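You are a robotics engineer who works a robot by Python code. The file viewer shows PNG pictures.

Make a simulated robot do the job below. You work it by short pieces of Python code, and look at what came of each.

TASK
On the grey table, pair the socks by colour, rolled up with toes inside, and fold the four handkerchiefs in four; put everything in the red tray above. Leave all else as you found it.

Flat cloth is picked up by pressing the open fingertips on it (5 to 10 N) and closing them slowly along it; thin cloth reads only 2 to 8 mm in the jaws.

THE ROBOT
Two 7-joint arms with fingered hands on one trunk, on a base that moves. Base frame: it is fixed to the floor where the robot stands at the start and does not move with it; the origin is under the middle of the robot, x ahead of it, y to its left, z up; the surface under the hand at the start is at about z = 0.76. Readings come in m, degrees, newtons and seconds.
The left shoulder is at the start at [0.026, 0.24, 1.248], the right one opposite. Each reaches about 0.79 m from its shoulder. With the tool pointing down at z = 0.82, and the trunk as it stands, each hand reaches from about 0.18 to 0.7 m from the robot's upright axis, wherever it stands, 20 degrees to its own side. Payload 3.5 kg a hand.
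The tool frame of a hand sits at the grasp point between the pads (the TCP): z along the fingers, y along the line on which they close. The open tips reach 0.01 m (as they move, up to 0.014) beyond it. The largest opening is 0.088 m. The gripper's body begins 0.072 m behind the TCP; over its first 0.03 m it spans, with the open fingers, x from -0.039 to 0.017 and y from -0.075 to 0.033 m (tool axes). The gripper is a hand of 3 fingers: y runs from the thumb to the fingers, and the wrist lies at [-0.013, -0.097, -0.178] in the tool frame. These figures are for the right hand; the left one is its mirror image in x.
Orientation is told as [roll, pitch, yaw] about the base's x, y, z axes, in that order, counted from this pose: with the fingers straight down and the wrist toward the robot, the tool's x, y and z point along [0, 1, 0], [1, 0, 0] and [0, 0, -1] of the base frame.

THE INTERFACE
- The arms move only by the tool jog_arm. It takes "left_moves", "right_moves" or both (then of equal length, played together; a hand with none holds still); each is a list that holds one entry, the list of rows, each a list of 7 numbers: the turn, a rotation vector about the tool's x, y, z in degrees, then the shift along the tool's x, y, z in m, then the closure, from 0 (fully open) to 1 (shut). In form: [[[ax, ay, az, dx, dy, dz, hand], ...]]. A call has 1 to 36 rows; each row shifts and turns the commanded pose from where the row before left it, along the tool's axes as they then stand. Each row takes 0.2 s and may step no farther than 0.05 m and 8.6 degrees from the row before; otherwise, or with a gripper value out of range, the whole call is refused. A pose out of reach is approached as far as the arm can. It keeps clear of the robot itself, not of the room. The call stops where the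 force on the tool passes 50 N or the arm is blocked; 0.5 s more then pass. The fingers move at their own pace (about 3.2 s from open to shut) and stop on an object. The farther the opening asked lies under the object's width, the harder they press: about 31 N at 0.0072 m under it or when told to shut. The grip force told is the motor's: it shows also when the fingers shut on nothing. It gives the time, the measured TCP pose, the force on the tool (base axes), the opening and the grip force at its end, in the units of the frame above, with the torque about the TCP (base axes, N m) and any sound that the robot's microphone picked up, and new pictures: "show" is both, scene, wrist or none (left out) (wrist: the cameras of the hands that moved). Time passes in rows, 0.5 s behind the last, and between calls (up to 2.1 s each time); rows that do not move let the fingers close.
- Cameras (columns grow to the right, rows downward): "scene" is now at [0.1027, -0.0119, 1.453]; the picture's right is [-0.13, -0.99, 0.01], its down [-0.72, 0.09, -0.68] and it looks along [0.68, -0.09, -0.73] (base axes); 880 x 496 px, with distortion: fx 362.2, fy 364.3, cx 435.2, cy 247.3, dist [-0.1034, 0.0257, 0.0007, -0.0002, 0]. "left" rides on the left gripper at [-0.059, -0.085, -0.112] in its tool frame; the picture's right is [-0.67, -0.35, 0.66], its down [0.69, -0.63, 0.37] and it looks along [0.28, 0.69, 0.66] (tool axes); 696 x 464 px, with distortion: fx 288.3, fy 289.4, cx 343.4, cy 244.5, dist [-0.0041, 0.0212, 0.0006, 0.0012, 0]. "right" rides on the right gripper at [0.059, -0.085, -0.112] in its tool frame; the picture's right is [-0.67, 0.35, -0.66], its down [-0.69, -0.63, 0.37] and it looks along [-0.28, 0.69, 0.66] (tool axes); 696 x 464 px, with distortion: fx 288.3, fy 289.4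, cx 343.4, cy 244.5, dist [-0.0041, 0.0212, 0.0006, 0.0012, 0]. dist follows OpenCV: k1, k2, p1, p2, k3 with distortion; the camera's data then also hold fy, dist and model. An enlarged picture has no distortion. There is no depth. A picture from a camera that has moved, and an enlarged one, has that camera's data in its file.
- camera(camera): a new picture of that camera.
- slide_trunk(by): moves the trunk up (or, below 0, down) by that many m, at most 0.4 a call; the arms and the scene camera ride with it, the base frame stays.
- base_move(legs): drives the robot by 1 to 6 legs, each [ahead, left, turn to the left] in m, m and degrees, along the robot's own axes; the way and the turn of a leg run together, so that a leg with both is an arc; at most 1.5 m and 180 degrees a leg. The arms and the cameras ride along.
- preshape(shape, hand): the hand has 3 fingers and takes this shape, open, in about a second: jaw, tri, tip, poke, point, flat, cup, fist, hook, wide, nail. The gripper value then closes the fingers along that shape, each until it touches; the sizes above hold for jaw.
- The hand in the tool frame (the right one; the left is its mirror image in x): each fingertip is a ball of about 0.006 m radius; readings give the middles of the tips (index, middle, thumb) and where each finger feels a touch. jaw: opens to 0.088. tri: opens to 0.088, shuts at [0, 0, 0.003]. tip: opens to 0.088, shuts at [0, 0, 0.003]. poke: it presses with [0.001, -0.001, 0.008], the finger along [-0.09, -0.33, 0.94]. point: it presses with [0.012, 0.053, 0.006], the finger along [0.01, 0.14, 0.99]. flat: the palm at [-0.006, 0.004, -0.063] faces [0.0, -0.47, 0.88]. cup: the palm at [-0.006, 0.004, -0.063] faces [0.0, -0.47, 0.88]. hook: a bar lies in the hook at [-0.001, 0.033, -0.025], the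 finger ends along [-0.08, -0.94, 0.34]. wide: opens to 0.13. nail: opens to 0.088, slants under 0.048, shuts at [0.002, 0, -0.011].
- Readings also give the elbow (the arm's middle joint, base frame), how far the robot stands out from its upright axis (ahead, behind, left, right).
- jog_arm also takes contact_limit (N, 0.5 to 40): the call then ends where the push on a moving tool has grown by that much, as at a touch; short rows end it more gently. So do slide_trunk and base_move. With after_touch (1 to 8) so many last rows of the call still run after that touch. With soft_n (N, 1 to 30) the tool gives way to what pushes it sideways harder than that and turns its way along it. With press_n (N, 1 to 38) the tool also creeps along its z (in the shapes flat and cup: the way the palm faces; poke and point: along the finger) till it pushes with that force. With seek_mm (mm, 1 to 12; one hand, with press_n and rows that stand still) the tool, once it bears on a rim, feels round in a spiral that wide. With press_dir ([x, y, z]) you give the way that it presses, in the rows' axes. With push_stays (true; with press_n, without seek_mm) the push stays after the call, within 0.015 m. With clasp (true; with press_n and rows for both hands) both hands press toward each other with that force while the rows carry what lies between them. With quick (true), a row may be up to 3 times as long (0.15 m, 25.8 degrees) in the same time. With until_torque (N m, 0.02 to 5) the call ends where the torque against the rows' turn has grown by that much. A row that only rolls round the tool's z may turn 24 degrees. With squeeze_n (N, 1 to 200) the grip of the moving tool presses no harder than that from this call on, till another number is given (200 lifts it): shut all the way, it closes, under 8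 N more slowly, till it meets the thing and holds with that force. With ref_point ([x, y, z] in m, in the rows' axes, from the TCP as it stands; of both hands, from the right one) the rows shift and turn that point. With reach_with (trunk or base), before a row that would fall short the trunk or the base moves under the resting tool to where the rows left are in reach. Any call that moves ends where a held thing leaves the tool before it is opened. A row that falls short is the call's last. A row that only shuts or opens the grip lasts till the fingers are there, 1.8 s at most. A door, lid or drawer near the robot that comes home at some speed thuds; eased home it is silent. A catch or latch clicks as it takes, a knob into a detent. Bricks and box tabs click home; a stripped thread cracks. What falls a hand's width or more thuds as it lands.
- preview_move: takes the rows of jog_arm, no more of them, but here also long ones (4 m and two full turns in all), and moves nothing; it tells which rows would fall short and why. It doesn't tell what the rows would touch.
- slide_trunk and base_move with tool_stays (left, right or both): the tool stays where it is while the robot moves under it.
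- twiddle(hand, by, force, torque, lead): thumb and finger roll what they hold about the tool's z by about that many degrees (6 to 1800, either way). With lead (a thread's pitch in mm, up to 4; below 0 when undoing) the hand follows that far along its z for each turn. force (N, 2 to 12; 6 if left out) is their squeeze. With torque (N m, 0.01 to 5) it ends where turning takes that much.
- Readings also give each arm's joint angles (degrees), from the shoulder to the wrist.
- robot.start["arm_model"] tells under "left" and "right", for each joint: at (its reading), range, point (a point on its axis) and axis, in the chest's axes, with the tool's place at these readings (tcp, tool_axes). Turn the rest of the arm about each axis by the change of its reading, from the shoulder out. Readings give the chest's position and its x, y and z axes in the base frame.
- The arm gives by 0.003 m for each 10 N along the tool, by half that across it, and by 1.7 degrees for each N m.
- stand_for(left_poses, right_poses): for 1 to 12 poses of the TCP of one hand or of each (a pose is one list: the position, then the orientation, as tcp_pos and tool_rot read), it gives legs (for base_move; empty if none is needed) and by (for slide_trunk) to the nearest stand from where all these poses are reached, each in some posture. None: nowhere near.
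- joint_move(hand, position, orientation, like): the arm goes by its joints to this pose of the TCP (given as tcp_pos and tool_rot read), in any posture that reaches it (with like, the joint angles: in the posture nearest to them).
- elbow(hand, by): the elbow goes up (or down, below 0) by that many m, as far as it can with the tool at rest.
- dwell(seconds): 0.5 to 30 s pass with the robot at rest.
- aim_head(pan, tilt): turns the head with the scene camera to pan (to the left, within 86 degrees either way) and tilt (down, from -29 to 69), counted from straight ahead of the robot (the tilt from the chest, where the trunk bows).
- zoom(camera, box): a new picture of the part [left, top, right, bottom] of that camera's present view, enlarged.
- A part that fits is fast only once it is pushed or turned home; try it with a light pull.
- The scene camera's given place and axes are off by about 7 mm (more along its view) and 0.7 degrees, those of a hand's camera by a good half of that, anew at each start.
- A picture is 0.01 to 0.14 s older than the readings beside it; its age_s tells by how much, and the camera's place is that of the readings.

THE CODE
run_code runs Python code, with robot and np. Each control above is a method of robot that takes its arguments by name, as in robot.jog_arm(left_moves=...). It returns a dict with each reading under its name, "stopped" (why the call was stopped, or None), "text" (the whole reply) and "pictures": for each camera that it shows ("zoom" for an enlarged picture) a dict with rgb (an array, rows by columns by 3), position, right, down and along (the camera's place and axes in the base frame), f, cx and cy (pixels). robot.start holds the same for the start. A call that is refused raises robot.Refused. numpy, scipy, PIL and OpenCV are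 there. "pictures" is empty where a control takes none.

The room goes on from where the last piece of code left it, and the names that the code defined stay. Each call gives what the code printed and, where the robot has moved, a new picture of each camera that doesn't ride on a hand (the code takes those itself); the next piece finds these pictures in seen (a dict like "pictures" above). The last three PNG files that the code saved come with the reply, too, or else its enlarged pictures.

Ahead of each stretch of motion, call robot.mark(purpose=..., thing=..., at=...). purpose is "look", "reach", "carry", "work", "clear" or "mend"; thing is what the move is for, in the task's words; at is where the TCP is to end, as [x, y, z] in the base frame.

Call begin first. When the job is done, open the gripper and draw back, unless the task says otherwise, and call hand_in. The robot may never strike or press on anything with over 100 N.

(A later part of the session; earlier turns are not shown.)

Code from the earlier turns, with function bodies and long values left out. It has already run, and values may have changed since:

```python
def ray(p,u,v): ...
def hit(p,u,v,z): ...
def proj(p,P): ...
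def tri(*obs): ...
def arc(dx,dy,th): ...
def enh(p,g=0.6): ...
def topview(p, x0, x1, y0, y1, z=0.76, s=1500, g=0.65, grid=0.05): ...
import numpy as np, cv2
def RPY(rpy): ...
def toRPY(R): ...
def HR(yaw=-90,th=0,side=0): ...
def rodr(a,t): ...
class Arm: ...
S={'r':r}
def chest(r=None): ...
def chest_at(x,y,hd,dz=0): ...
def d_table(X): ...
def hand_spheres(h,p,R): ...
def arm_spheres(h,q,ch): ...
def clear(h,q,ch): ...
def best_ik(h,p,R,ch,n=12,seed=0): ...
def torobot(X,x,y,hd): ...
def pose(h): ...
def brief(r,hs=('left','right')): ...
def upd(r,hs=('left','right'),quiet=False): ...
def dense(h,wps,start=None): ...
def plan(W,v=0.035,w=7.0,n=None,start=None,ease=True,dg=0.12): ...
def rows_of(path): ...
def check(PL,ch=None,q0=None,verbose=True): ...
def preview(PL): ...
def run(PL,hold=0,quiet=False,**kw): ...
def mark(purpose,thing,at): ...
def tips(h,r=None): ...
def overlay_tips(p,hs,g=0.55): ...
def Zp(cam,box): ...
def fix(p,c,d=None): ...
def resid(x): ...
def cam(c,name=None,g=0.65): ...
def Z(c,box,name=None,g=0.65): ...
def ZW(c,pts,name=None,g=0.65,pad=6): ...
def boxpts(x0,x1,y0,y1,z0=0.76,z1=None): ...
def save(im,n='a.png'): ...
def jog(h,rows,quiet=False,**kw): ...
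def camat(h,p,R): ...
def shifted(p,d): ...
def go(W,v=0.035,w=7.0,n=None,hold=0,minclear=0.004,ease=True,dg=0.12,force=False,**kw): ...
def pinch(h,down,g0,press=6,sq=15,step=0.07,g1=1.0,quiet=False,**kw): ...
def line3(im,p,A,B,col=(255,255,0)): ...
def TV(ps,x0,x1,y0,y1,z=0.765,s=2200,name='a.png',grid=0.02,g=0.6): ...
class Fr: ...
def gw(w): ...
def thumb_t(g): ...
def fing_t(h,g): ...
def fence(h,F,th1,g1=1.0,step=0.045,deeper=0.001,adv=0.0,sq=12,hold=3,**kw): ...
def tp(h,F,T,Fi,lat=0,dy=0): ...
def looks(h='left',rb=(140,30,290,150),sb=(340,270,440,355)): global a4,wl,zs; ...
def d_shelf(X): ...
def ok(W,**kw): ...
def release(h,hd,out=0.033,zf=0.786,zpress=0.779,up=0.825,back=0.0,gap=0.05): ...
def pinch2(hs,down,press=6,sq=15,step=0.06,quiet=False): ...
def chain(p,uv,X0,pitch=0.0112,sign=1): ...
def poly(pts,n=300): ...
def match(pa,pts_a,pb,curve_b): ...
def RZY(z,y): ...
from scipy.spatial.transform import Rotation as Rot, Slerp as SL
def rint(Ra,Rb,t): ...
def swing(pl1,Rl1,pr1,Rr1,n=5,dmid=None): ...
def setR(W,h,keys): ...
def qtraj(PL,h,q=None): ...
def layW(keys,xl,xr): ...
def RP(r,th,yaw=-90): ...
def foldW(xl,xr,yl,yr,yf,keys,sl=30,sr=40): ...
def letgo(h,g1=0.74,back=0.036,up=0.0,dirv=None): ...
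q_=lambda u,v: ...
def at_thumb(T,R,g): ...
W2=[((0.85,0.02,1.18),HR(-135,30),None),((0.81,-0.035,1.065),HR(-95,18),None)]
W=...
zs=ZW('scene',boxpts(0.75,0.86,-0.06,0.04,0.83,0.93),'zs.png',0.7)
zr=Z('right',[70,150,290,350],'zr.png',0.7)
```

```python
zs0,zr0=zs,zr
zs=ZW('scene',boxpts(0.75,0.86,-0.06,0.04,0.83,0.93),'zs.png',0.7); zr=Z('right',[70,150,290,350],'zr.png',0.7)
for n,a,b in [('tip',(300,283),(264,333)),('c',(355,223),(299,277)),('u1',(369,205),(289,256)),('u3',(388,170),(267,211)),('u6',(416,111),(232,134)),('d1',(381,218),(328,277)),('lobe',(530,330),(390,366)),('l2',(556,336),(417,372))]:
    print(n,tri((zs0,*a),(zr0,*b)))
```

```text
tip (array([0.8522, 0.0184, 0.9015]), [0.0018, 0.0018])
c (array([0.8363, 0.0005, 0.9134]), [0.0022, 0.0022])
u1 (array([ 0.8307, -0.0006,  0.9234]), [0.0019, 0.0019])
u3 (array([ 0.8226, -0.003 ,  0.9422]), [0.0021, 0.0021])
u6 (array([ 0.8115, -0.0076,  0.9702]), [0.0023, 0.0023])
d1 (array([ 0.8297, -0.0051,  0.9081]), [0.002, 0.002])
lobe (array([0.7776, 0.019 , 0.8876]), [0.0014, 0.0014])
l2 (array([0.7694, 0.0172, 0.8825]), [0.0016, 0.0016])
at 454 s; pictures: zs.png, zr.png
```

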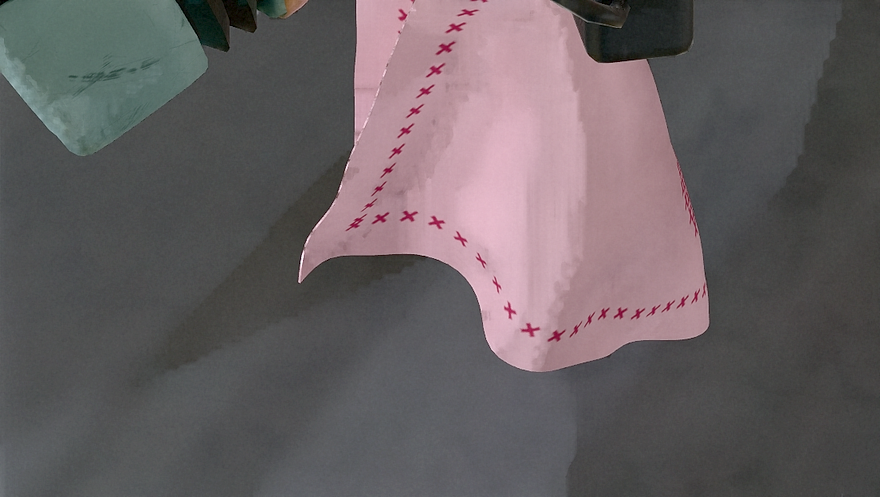

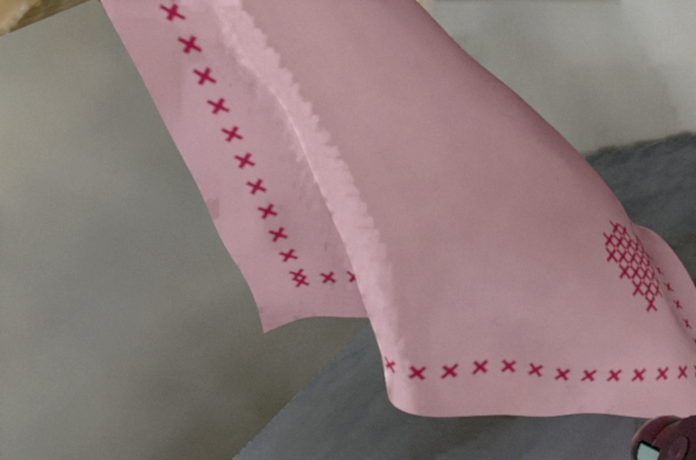

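```python
pl0,Rl0=pose('left'); C0=np.array([0.8363,0.0005,0.9134])
def Rz(a): return Rot.from_euler('z',a,degrees=True).as_matrix()
res=[]
for D,th in [(15,20),(30,25),(42,30)]:
  for hx in [0.62,0.70]:
    hp=np.array([hx,-0.045,1.09]); RL=HR(-88+D,th)
    okL=ok({'left':[(hp,RL,None)],'right':[((0.52,0.03,0.90),None,None)]})
    print('holder',D,hx,okL)
    if not okL[0]: continue
    C=hp+Rz(D)@(C0-pl0)
    for tw in [25,45]:
      az=np.radians(-140+D+tw)
      for el in [-25,0,25]:
        z=np.array([np.cos(az)*np.cos(np.radians(el)),np.sin(az)*np.cos(np.radians(el)),np.sin(np.radians(el))]); y=np.array([np.sin(az),-np.cos(az),0.15])
        R=RZY(z,y)
        W={'left':[(hp,RL,None),(hp,RL,None)],'right':[(C-0.05*z+[-0.03,0,0],R,0.6),(C,R,0.6)]}
        try: o=ok(W)
        except Exception as e: o=(False,0,str(e)[:60])
        print('   ',tw,el,o[0],o[1],o[2][:95] if not o[0] else '')
```

```text
holder 15 0.62 (True, 0.065, 'every row is in reach')
    25 -25 False 0.065 right hand would fall short: row 14, 15, 17, 18 (row 14: the arm would meet the robot's body; s
    25 0 False 0.065 right hand would fall short: row 11, 12, 13, 14, 15, 16, 18 (row 11: the arm would meet the rob
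    25 25 True 0.042 
    45 -25 True 0.065 
    45 0 False 0.065 right hand would fall short: row 11, 12, 13, 14, 15 (row 11: joint 7 at its end (1 is at the sh
    45 25 True 0.065 
holder 15 0.7 (True, 0.065, 'every row is in reach')
    25 -25 False 0.065 right hand would fall short: row 13, 14, 15, 16, 17, 18 (row 13: the arm would meet the robot's
    25 0 False 0.065 right hand would fall short: row 10, 11, 12, 13, 14, 15, 16 (row 10: the arm would meet the rob
    25 25 False 0.045 right hand would fall short: row 16, 17, 18, 19 (row 16: the arm would meet the robot's body; s
    45 -25 False 0.065 right hand would fall short: row 13, 14, 15 (row 13: the arm would meet the robot's body; short
    45 0 False 0.065 right hand would fall short: row 10, 11, 12, 13 (row 10: the arm would meet the robot's body; s
    45 25 True 0.065 
holder 30 0.62 (False, 0.065, "left hand would fall short: row 6, 7 (row 6: the arm would meet the robot's body; short by 0.024 m and 4.0 degrees; another posture of the arm reaches")
holder 30 0.7 (True, 0.065, 'every row is in reach')
    25 -25 False 0.065 right hand would fall short: row 13, 16 (row 13: the arm would meet the robot's body; short by 
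    25 0 False 0.065 right hand would fall short: row 10, 11, 12, 13, 14, 16 (row 10: the arm would meet the robot's
    25 25 True 0.065 
    45 -25 True 0.065 
    45 0 False 0.065 right hand would fall short: row 10, 11, 12, 13 (row 10: joint 7 at its end (1 is at the should
    45 25 True 0.065 
holder 42 0.62 (False, 0.065, "left hand would fall short: row 5, 6, 7, 8 (row 5: the arm would meet the robot's body; short by 0.014 m and 3.0 degrees; the last pose is in reach wi")
holder 42 0.7 (False, 0.065, "left hand would fall short: row 6, 7, 8 (row 6: the arm would meet the robot's body; short by 0.015 m and 7.0 degrees; another posture of the arm reac")
at 454 s; pictures: scene
```

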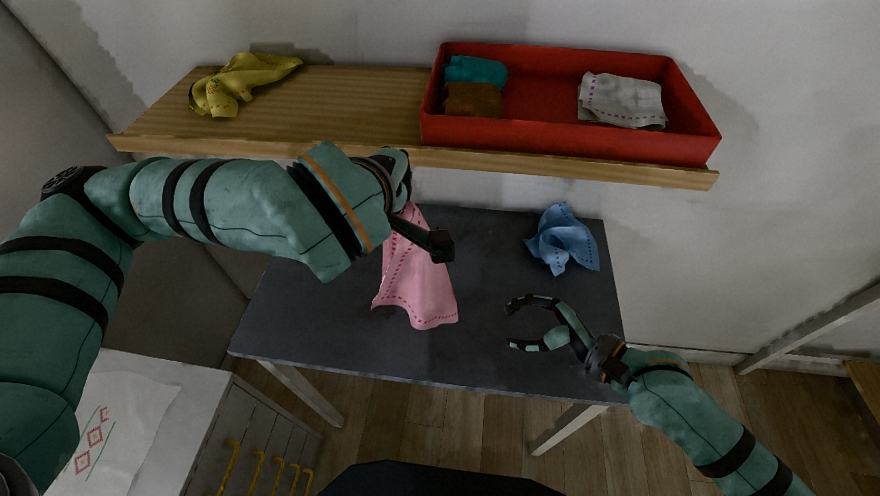

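```python
hp=np.array([0.70,-0.045,1.10]); RL=HR(-58,24); C=hp+Rz(30)@(C0-pl0)
def Rcatch(az,el,yz=0.15):
    az=np.radians(az); z=np.array([np.cos(az)*np.cos(np.radians(el)),np.sin(az)*np.cos(np.radians(el)),np.sin(np.radians(el))])
    return RZY(z,[np.sin(az),-np.cos(az),yz])
R=Rcatch(-68,22,0.3); pre=C-0.075*R[:,2]; print(C,pre)
Rm=rint(pose('right')[1],R,0.55)
W={'left':[((0.755,-0.043,1.09),HR(-73,21),None),(hp,RL,None)],'right':[((0.635,0.065,0.90),Rm,0.58),(pre,R,0.6)]}
print(ok(W,v=0.025,w=6)); PL=plan(W,v=0.025,w=6); _=check(PL); print(qtraj(PL,'right').round(0)[::2])
```

```text
[0.7129 0.0088 0.9377] [0.6869 0.0733 0.9096]
(False, 0.065, "right hand would fall short: row 13, 14, 15, 16 (row 13: the arm would meet the robot's body; short by 0.01 m and 6.0 degrees; the last pose is in rea")
left rows 16 clear shelf/table/wall [0.065 0.334 0.314] at [0 0 0] ikerr 0.0002 qend [ 153.   12. -121.  109.  120.  -89.  170.]
right rows 16 clear shelf/table/wall [0.166 0.097 0.344] at [ 0 16  0] ikerr 0.0001 qend [-23. -15. -38.  85.  -1.  79.  15.]
arm-arm 0.199 at 16
[[  6.  42. -33. 121.  63. -24.  61.]
 [ -4.  35. -29. 123.  53. -20.  59.]
 [-14.  27. -28. 124.  43. -10.  52.]
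 [-21.  20. -30. 122.  35.   4.  44.]
 [-25.  14. -33. 118.  28.  19.  37.]
 [-26.   8. -35. 111.  20.  35.  32.]
 [-26.  -0. -37. 103.  13.  51.  26.]
 [-25. -10. -38.  92.   4.  69.  19.]
 [-23. -15. -38.  85.  -1.  79.  15.]]
at 454 s; pictures: scene
```

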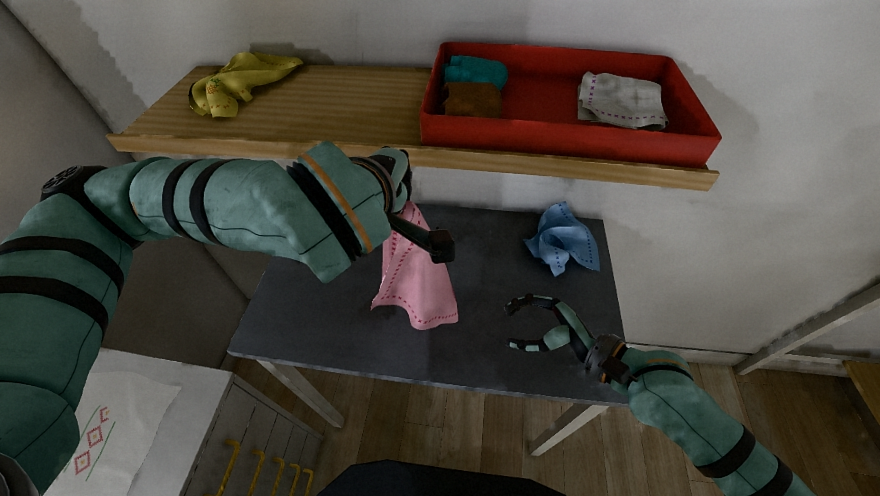

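```python
for az,el,yz,d in [(-50,20,0.3,0.07),(-55,25,0.4,0.065),(-45,15,0.3,0.07),(-60,25,0.5,0.06)]:
    R=Rcatch(az,el,yz); pre=C-d*R[:,2]+[-0.01,0,0]; Rm=rint(pose('right')[1],R,0.55)
    W={'left':[((0.755,-0.043,1.09),HR(-73,21),None),(hp,RL,None)],'right':[((0.63,0.05,0.90),Rm,0.58),(pre,R,0.6)]}
    R2=Rcatch(-68,22,0.3)
    W2={'left':W['left']+[(None,None,None)]*2,'right':W['right']+[(C-0.035*R2[:,2],rint(R,R2,0.7),0.6),(C,R2,0.6)]}
    print(az,el,pre.round(3),ok(W,v=0.025,w=6),ok(W2,v=0.025,w=6))
```

```text
-50 20 [0.661 0.059 0.914] (True, 0.065, 'every row is in reach') (True, 0.065, 'every row is in reach')
-55 25 [0.669 0.057 0.91 ] (True, 0.065, 'every row is in reach') (False, 0.065, "right hand would fall short: row 13 (row 13: the arm would meet the robot's body; short by 0.011 m and 6.0 degrees; another posture of the arm reaches")
-45 15 [0.655 0.057 0.92 ] (True, 0.065, 'every row is in reach') (True, 0.065, 'every row is in reach')
-60 25 [0.676 0.056 0.912] (True, 0.065, 'every row is in reach') (True, 0.065, 'every row is in reach')
at 454 s; pictures: scene
```

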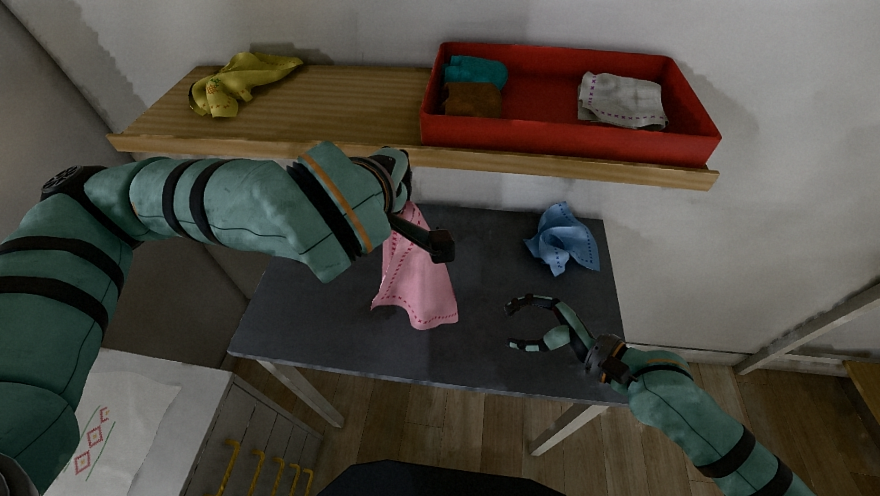

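```python
R=Rcatch(-50,20,0.3); pre=C-0.07*R[:,2]+[-0.01,0,0]; Rm=rint(pose('right')[1],R,0.55)
W={'left':[((0.755,-0.043,1.09),HR(-73,21),None),(hp,RL,None)],'right':[((0.63,0.05,0.90),Rm,0.58),(pre,R,0.6)]}
mark('reach','second corner of the pink handkerchief',pre.tolist())
r=go(W,v=0.02,w=5,hold=8)
ps=ZW('scene',boxpts(0.60,0.80,-0.08,0.10,0.82,1.0),'zs.png',0.7); pl=cam('left','l0.png',0.7); pr=cam('right','r0.png',0.7)
```

```text
L p [0.7004, -0.0444, 1.0996] rot [-0.5, -24.1, -58.0] F [-0.9, -2.3, -2.5] w 0.0034 gf 13.8 q [149.5, 14.6, -118.1, 109.9, 119.0, -95.3, 172.9]
R p [0.6605, 0.0594, 0.9142] rot [110.6, -14.7, -145.4] F [-2.2, -1.0, 3.2] w 0.036 gf 0.1 q [-5.5, 15.6, -55.4, 100.1, 34.8, 74.9, 4.5]
  > left joints allow a turn about the tool's z of: [200.0, 0.0]
  > right joints allow a turn about the tool's z of: [210.0, 0.0]
at 461 s; pictures: scene, zs.png, l0.png, r0.png
```

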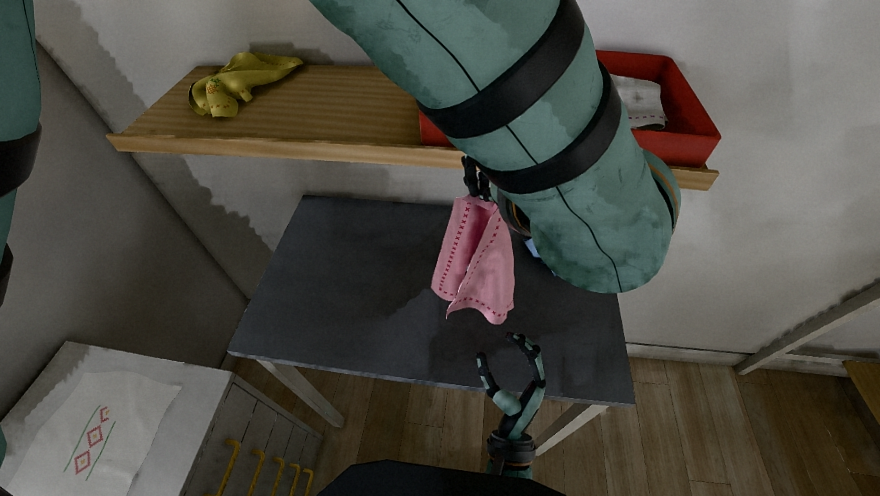

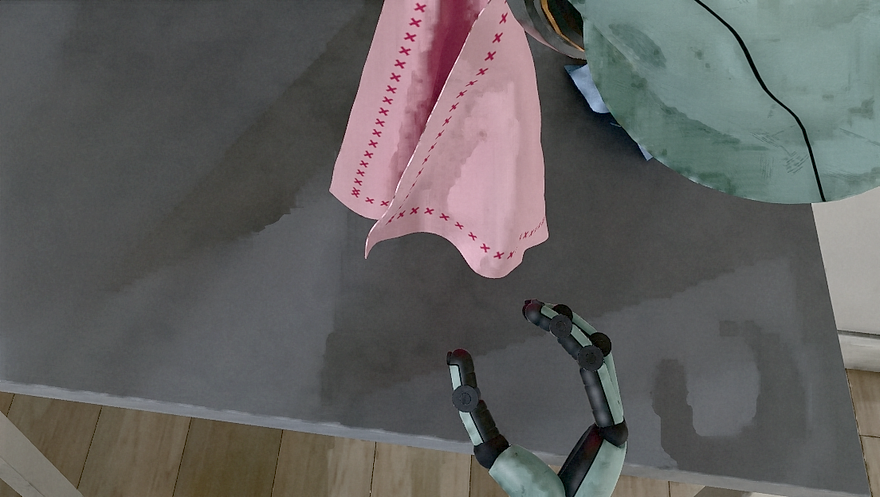

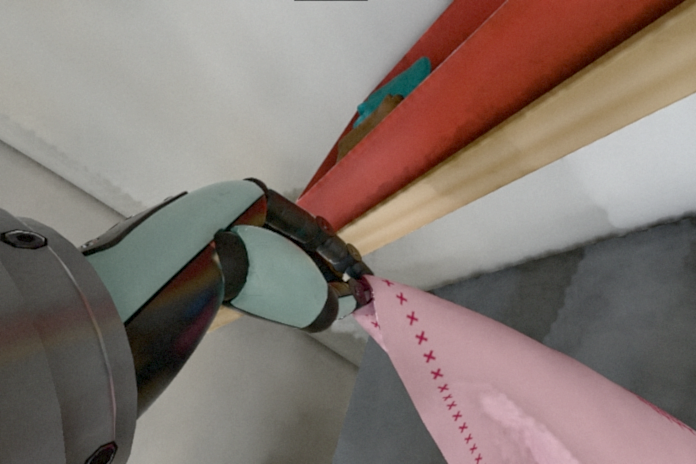

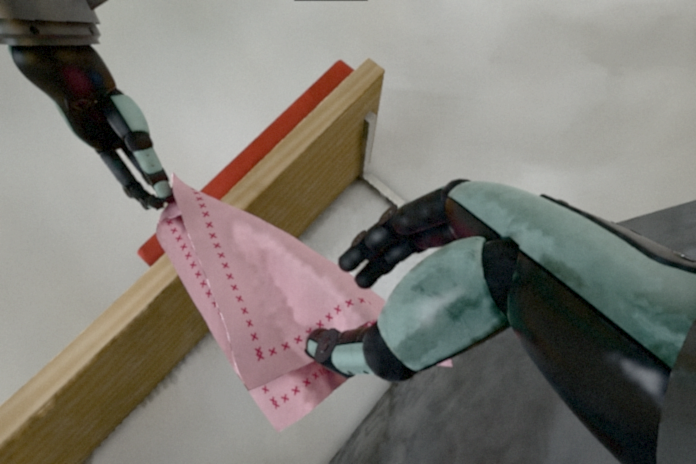

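```python
zs=ZW('scene',boxpts(0.67,0.76,-0.04,0.03,0.90,0.98),'zs.png',0.7); zr=Z('right',[200,280,380,440],'zr.png',0.7)
```

```text
at 461 s; pictures: zs.png, zr.png
```

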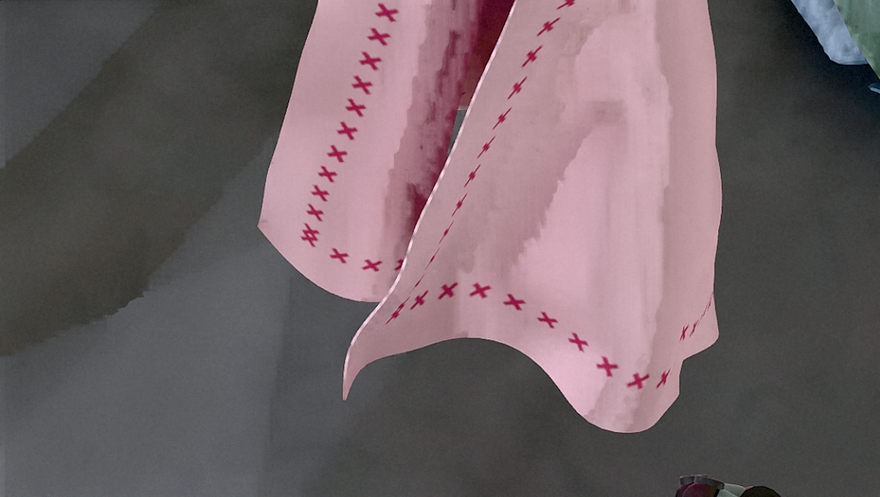

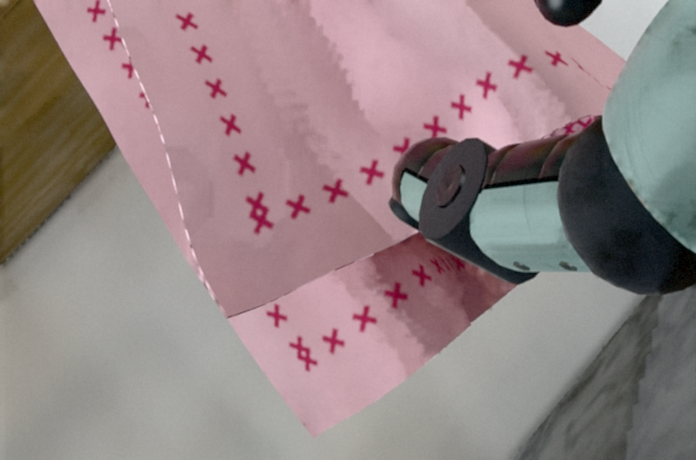

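```python
X={}
for n,a,b in [('tip',(344,401),(226,318)),('c',(397,313),(260,212)),('d1',(419,299),(298,206)),('d2',(448,290),(335,190)),('d3',(480,290),(372,172)),('u1',(419,281),(244,163)),('u2',(432,258),(230,125)),('u3',(446,232),(216,88)),('lobe',(638,381),(520,66)),('P4',(310,235),(303,353))]:
    X[n],e=tri((zs,*a),(zr,*b)); print(n,X[n],e[0])
nB=np.cross(X['d2']-X['c'],X['u3']-X['c']); nB/=np.linalg.norm(nB); print(nB, np.degrees(np.arctan2(nB[1],nB[0])))
b=X['c']-X['tip']; print(b/np.linalg.norm(b),np.degrees(np.arctan2(b[1],b[0])))
print(proj(zs,tips('right')).round(0))
```

```text
tip [0.7347 0.0283 0.9193] 0.0014
c [0.7229 0.0075 0.9309] 0.0019
d1 [ 0.718  -0.0001  0.926 ] 0.0016
d2 [ 0.7107 -0.0058  0.9224] 0.0016
d3 [ 0.7022 -0.0089  0.9188] 0.0016
u1 [0.7184 0.0041 0.9419] 0.0014
u2 [0.7154 0.0023 0.9509] 0.0016
u3 [0.7123 0.0001 0.9602] 0.0017
lobe [0.6585 0.008  0.9091] 0.0016
P4 [ 0.7512 -0.0314  0.9014] 0.0016
[-0.7079  0.702  -0.0776] 135.2388404426674
[-0.4436 -0.7831  0.4358] -119.52901896041404
[[709. 495.]
 [702. 493.]
 [543. 598.]]
at 461 s; pictures: none, as the robot has not moved
```

```python
P=X['c']+[-0.001,-0.002,0.002]
for az in [-82,-76,-70,-64]:
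    R2=Rcatch(az,22,0.15)
    W={'right':[(P-0.042*R2[:,2]-0.004*R2[:,1],rint(pose('right')[1],R2,0.65),0.58),(P-0.002*R2[:,2]-0.003*R2[:,1],R2,0.58)]}
    o=ok(W,v=0.016,w=6); print(az,o)
    if o[0]: break
mark('reach','second corner of the pink handkerchief',P.tolist())
r=go(W,v=0.016,w=6,hold=2)
print(tips('right'))
zs=ZW('scene',boxpts(0.67,0.77,-0.04,0.04,0.90,0.98),'zs.png',0.7); zr=Z('right',[240,200,440,400],'zr.png',0.7)
```

```text
-82 (True, 0.077, 'every row is in reach')
R p [0.7246, 0.0076, 0.9314] rot [112.4, -7.0, -174.9] F [-1.4, -1.7, 2.9] w 0.037 gf 0.0 q [26.9, -5.0, -73.8, 71.8, 28.6, 146.6, -51.0]
  > right joints allow a turn about the tool's z of: [80.0, -200.0]
[[ 0.7023  0.0043  0.9396]
 [ 0.7008 -0.0014  0.9269]
 [ 0.7498  0.008   0.9292]]
at 465 s; pictures: scene, zs.png, zr.png
```

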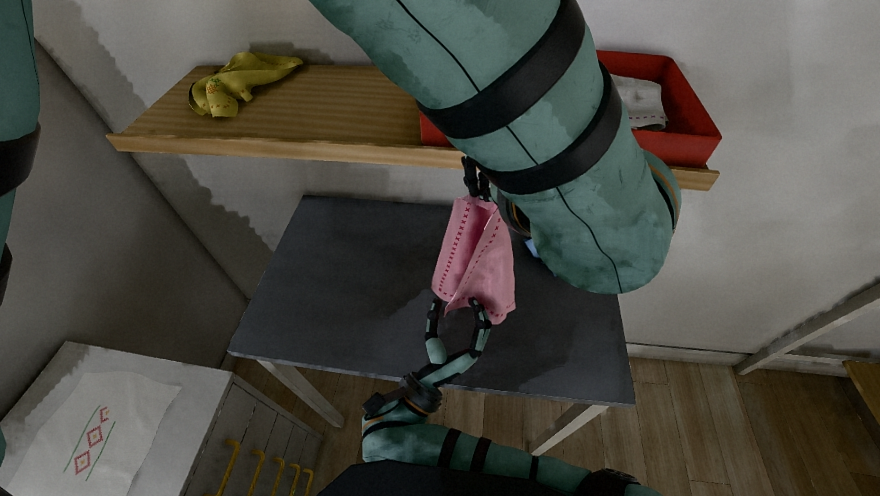

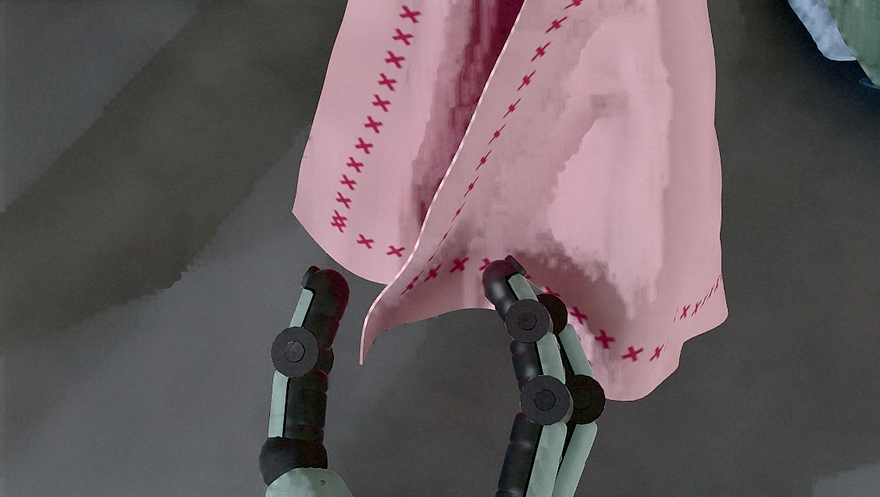

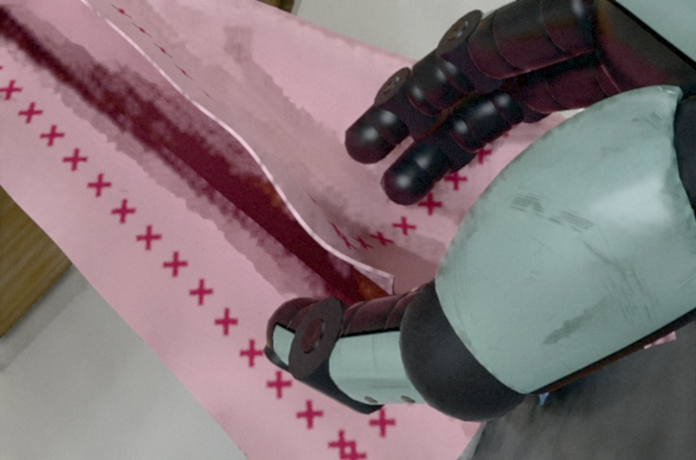

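```python
p,R=pose('right')
r=go({'right':[(p+0.002*R[:,2]+0.001*R[:,1],None,1.0)]},dg=0.07,ease=False,hold=4,squeeze_n=14)
print(tips('right'))
zs=ZW('scene',boxpts(0.67,0.77,-0.04,0.04,0.90,0.98),'zs.png',0.7); zr=Z('right',[240,200,440,400],'zr.png',0.7)
```

```text
R p [0.7245, 0.0056, 0.9325] rot [112.4, -7.1, -174.9] F [-2.1, -1.9, 2.7] w 0.0052 gf 14.4 q [27.2, -4.9, -73.7, 72.0, 29.1, 146.4, -50.9]
  > right joints allow a turn about the tool's z of: [80.0, -200.0]
[[ 0.7185  0.0055  0.9395]
 [ 0.7189 -0.0008  0.9246]
 [ 0.7278  0.0053  0.932 ]]
at 470 s; pictures: scene, zs.png, zr.png
```

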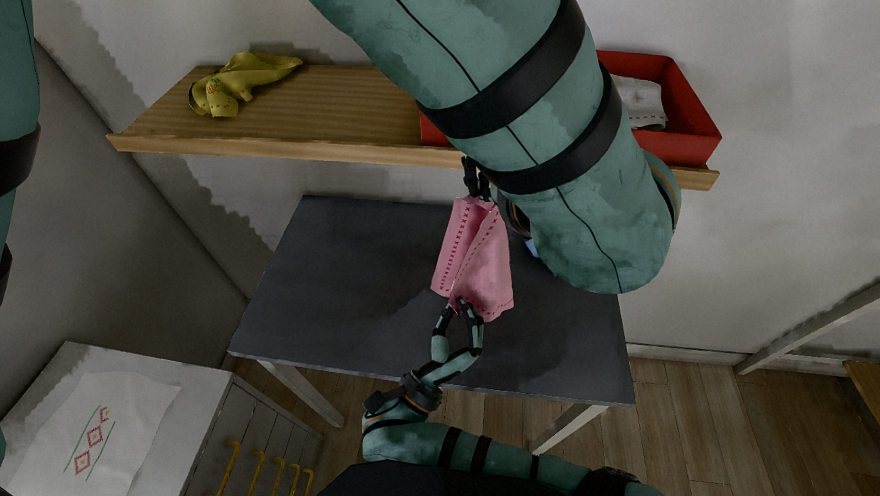

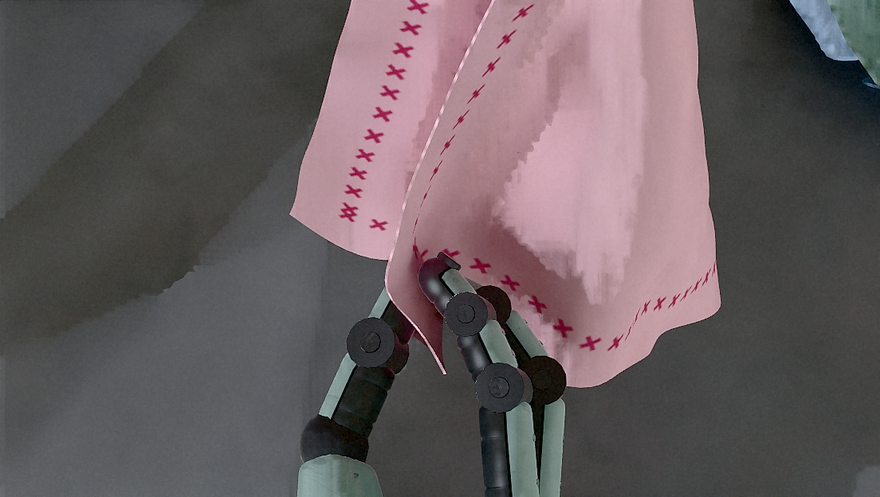

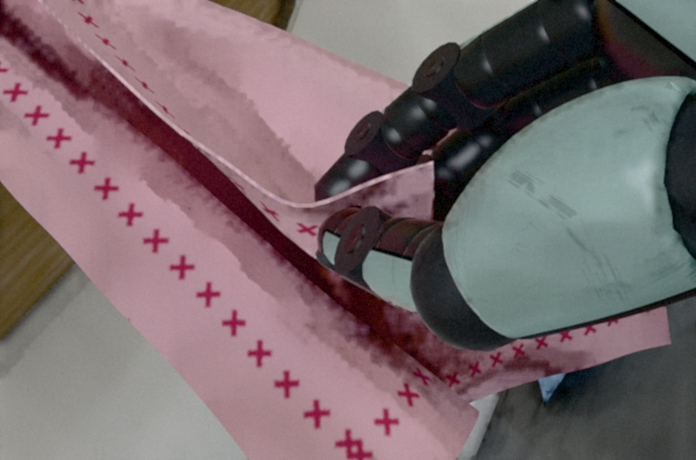

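```python
Ra=Rcatch(-55,18,0.25); Rb=HR(-88,0,70)
W={'left':[((0.73,-0.043,1.085),HR(-68,22),None),((0.765,-0.04,1.062),HR(-80,20,-5),None),((0.793,-0.037,1.033),HR(-90,18,-15),None),((0.811,-0.035,1.008),HR(-97,18,-25),None),((0.815,-0.035,0.998),HR(-100,18,-30),None)],
   'right':[((0.70,0.015,0.926),Ra,None),((0.675,0.01,0.926),rint(Ra,Rb,0.5),None),((0.655,-0.005,0.936),Rb,None),((0.642,-0.028,0.972),HR(-84,7,52),None),((0.64,-0.035,1.005),HR(-82,12,38),None)]}
PL=plan(W); print(ok(W)); _=check(PL); print([round(float(np.linalg.norm(a[0]-b[0])),3) for a,b in zip(PL['left'],PL['right'])]); print(qtraj(PL,'right').round(0)[::3]); print(qtraj(PL,'left').round(0)[::3])
```

```text
(False, 0.05, 'left hand would fall short: row 7, 8 (row 7: joint 7 at its end (1 is at the shoulder); short by 0.005 m and 1.0 degrees; another posture of the arm r')
left rows 20 clear shelf/table/wall [0.057 0.217 0.312] at [18 16 19] ikerr 0.0076 qend [ 25.  49. -26. 139.  48. -78.  93.]
right rows 20 clear shelf/table/wall [0.05  0.076 0.304] at [20  0 18] ikerr 0.0001 qend [ 128.   47. -145.  136.  148.   59.   -2.]
arm-arm 0.151 at 11
[0.176, 0.175, 0.174, 0.173, 0.172, 0.171, 0.17, 0.169, 0.17, 0.17, 0.171, 0.171, 0.171, 0.171, 0.171, 0.172, 0.172, 0.173, 0.174, 0.175, 0.175]
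[[  27.   -5.  -74.   72.   29.  147.  -51.]
 [  35.   11.  -89.   89.   43.  142.  -47.]
 [  50.   25. -106.  106.   61.  137.  -39.]
 [  70.   33. -124.  118.   82.  127.  -21.]
 [  92.   36. -142.  124.   98.  105.    6.]
 [ 104.   45. -145.  125.  108.   72.   24.]
 [ 121.   48. -145.  134.  137.   60.    6.]]
[[ 153.   12. -122.  110.  119.  -89.  170.]
 [ 153.   17. -123.  117.  108.  -83.  170.]
 [ 168.    6. -140.  125.   91.  -47.  170.]
 [ 104.   45.  -88.  135.   89. -127.  170.]
 [  94.   54.  -85.  140.   71. -114.  158.]
 [  41.   42.  -36.  142.   56. -115.  114.]
 [  27.   48.  -28.  140.   48.  -84.   96.]]
at 470 s; pictures: scene
```

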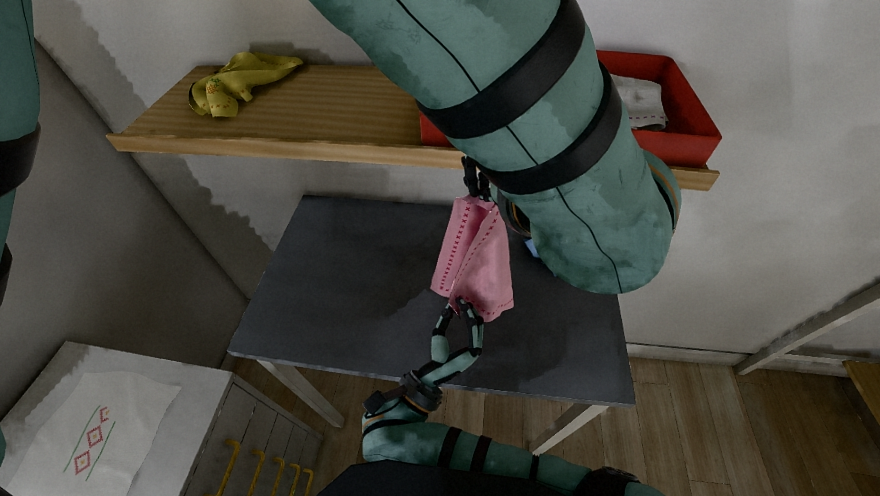

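```python
for ys in [(-78,-96,-104,-102,-100),(-84,-106,-112,-106,-100)]:
    W['left']=[((0.73,-0.045,1.087),HR(ys[0],20),None),((0.765,-0.042,1.064),HR(ys[1],18,0),None),((0.793,-0.038,1.033),HR(ys[2],18,-10),None),((0.811,-0.035,1.008),HR(ys[3],18,-23),None),((0.815,-0.035,0.998),HR(ys[4],18,-30),None)]
    PL=plan(W); o=ok(W); print(o); print(qtraj(PL,'left').round(0)[::3])
    if o[0]: break
mark('work','open out the pink handkerchief',[0.815,-0.035,0.998])
r=go(W,hold=3)
print(S['r']['right_elbow'],S['r']['left_elbow'])
ps=ZW('scene',boxpts(0.6,0.88,-0.08,0.06,0.76,1.03),'zs.png',0.7); pl=cam('left','l0.png',0.7); pr=cam('right','r0.png',0.7)
```

```text
(True, 0.05, 'every row is in reach')
[[ 153.   12. -122.  110.  119.  -89.  170.]
 [ 150.   22. -122.  121.  101.  -82.  168.]
 [ 145.   33. -123.  130.   81.  -78.  163.]
 [ 140.   42. -126.  136.   64.  -73.  157.]
 [ 133.   51. -128.  140.   47.  -69.  156.]
 [ 124.   60. -129.  141.   30.  -64.  157.]
 [ 111.   69. -127.  141.   12.  -59.  166.]]
L p [0.8153, -0.0343, 0.999] rot [-31.0, -15.4, -90.7] F [0.5, -0.1, -0.7] w 0.0025 gf 14.0 q [94.8, 74.6, -110.3, 141.5, 15.6, -58.5, 155.7]
R p [0.64, -0.0347, 1.0053] rot [38.5, -9.4, -89.7] F [0.0, 0.5, 1.9] w 0.0027 gf 14.1 q [122.6, 53.2, -137.9, 137.0, 153.5, 57.2, -13.2]
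  > left joints allow a turn about the tool's z of: [50.0, -30.0]
  > right joints allow a turn about the tool's z of: [10.0, -280.0]
[0.351, 0.092, 1.354] [1.162, 0.139, 1.264]
at 477 s; pictures: scene, zs.png, l0.png, r0.png
```

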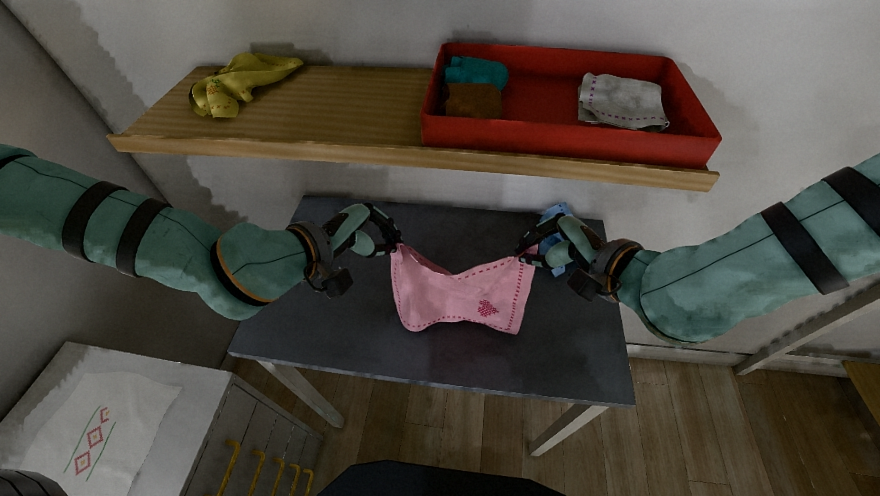

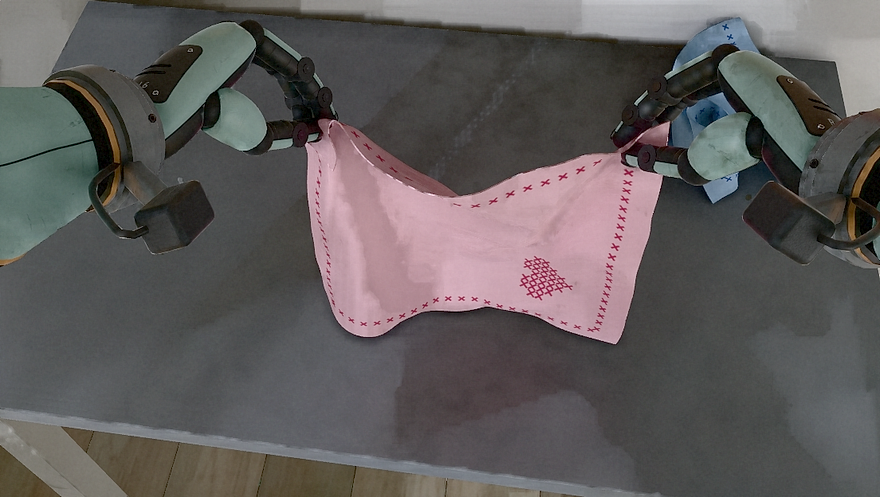

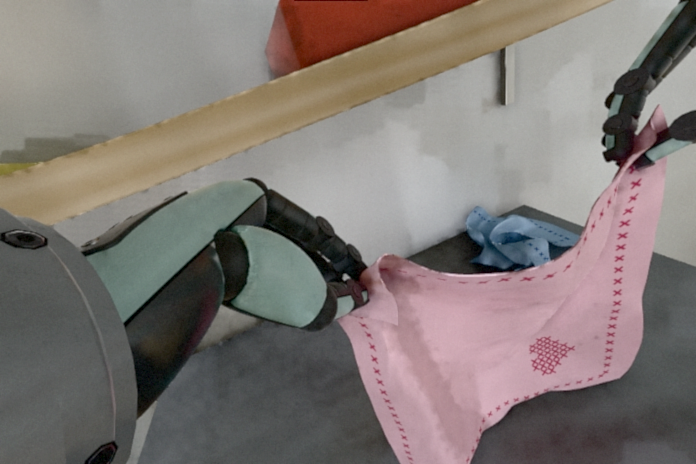

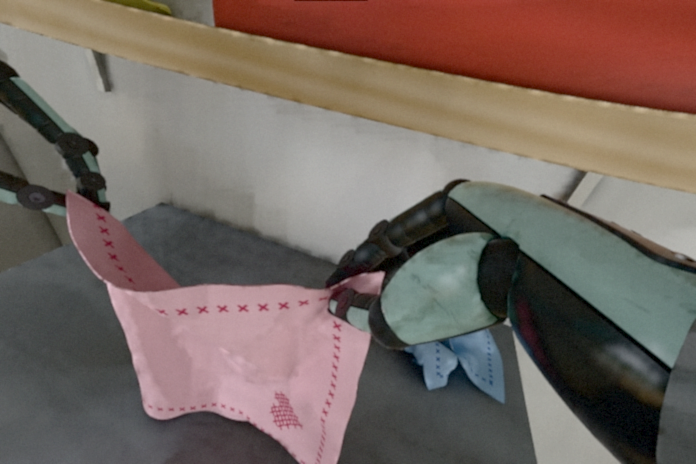

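```python
xl,xr=0.822,0.630
def layW2(keys,xl,xr,dz=0.0):
    W={'left':[],'right':[]}
    for y,z,th,sl,sr in keys:
        W['left'].append(((xl,y,z-dz),RP(-sl,th,-92),None)); W['right'].append(((xr,y,z),RP(sr,th,-88),None))
    return W
keys=[(-0.005,1.014,6,34,42),(0.022,1.012,-2,36,44)]
keys2=[(0.015,0.985,-8,36,45),(-0.02,0.95,-8,36,45),(-0.06,0.915,-5,34,45),(-0.092,0.888,2,32,45)]
print(ok(layW2(keys+keys2,xl,xr,0.008),v=0.016))
W=layW2(keys,xl,xr,0.008)
r=go(W,v=0.014,hold=4)
ps=ZW('scene',boxpts(0.6,0.88,-0.03,0.10,0.76,1.03),'zs.png',0.7); pl=cam('left','l0.png',0.7); pr=cam('right','r0.png',0.7)
```

```text
(True, 0.05, 'every row is in reach')
L p [0.8217, 0.0217, 1.0038] rot [-36.0, 1.9, -92.0] F [-1.8, -1.5, -2.3] w 0.0026 gf 13.4 q [20.4, 41.7, -12.5, 144.1, 78.6, -100.6, 99.0]
R p [0.6299, 0.0218, 1.0122] rot [43.8, 1.9, -87.9] F [0.7, 1.2, 1.1] w 0.0026 gf 14.3 q [128.7, 58.0, -144.8, 144.1, 149.5, 46.8, 1.8]
  > left joints allow a turn about the tool's z of: [150.0, 0.0]
  > right joints allow a turn about the tool's z of: [10.0, -330.0]
at 481 s; pictures: scene, zs.png, l0.png, r0.png
```

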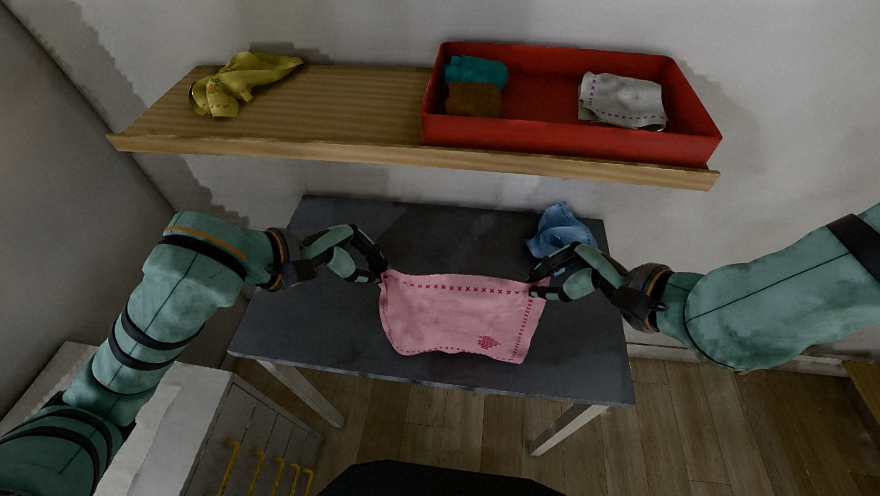

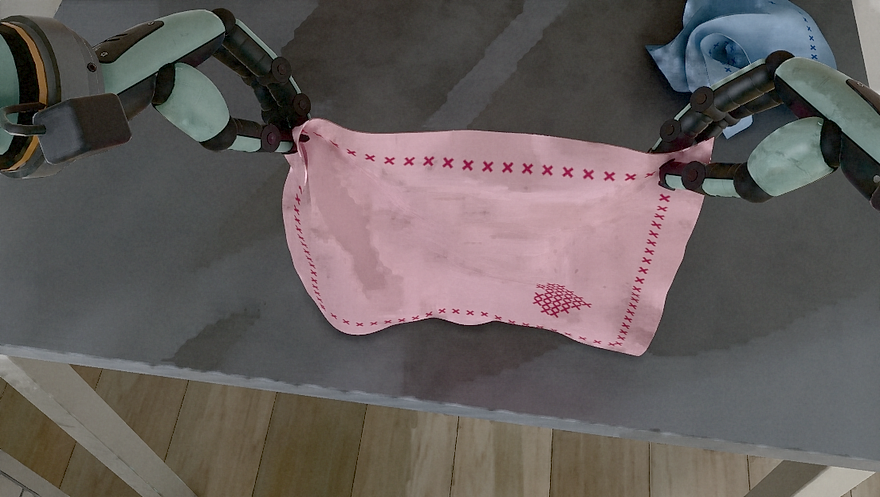

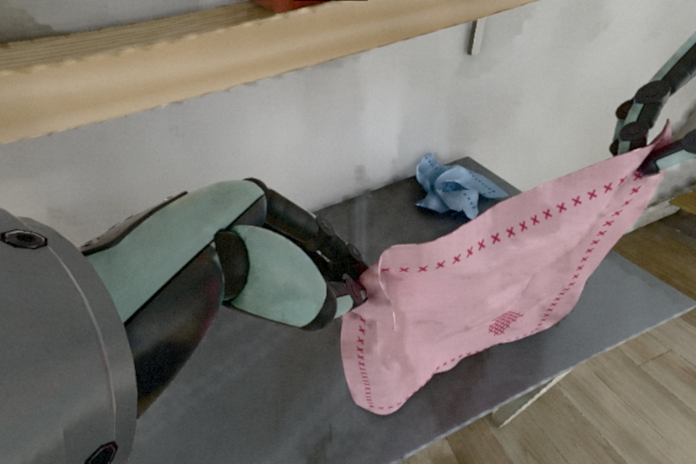

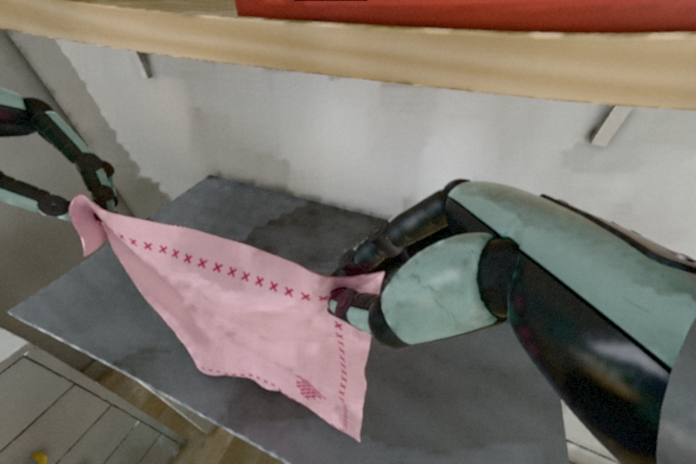

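```python
keys2=[(0.012,0.986,-8,36,45),(-0.025,0.955,-8,36,45),(-0.065,0.92,-5,34,45),(-0.10,0.892,2,32,45)]
W=layW2(keys2,xl,xr,0.008)
mark('work','lay down and fold the pink handkerchief',[xl,-0.10,0.884])
r=go(W,v=0.016,hold=2)
ps=ZW('scene',boxpts(0.58,0.88,-0.12,0.08,0.76,0.9),'zs.png',0.7); pl=cam('left','l0.png',0.7)
TV([ps],0.58,0.88,-0.12,0.08,z=0.763,s=2800,name='a.png',g=0.7)
```

```text
L p [0.8213, -0.0989, 0.8838] rot [-32.1, -2.0, -92.1] F [-0.5, -0.1, -1.9] w 0.0026 gf 14.0 q [21.1, 28.7, -18.1, 111.3, 57.9, -75.6, 63.7]
R p [0.6302, -0.0995, 0.8913] rot [45.4, -1.8, -88.0] F [0.6, 1.6, 1.7] w 0.0025 gf 13.7 q [98.3, 49.4, -130.9, 109.1, 134.2, 37.7, 10.7]
  > left joints allow a turn about the tool's z of: [270.0, -80.0]
  > right joints allow a turn about the tool's z of: [30.0, -290.0]
at 486 s; pictures: scene, zs.png, l0.png, a.png
```

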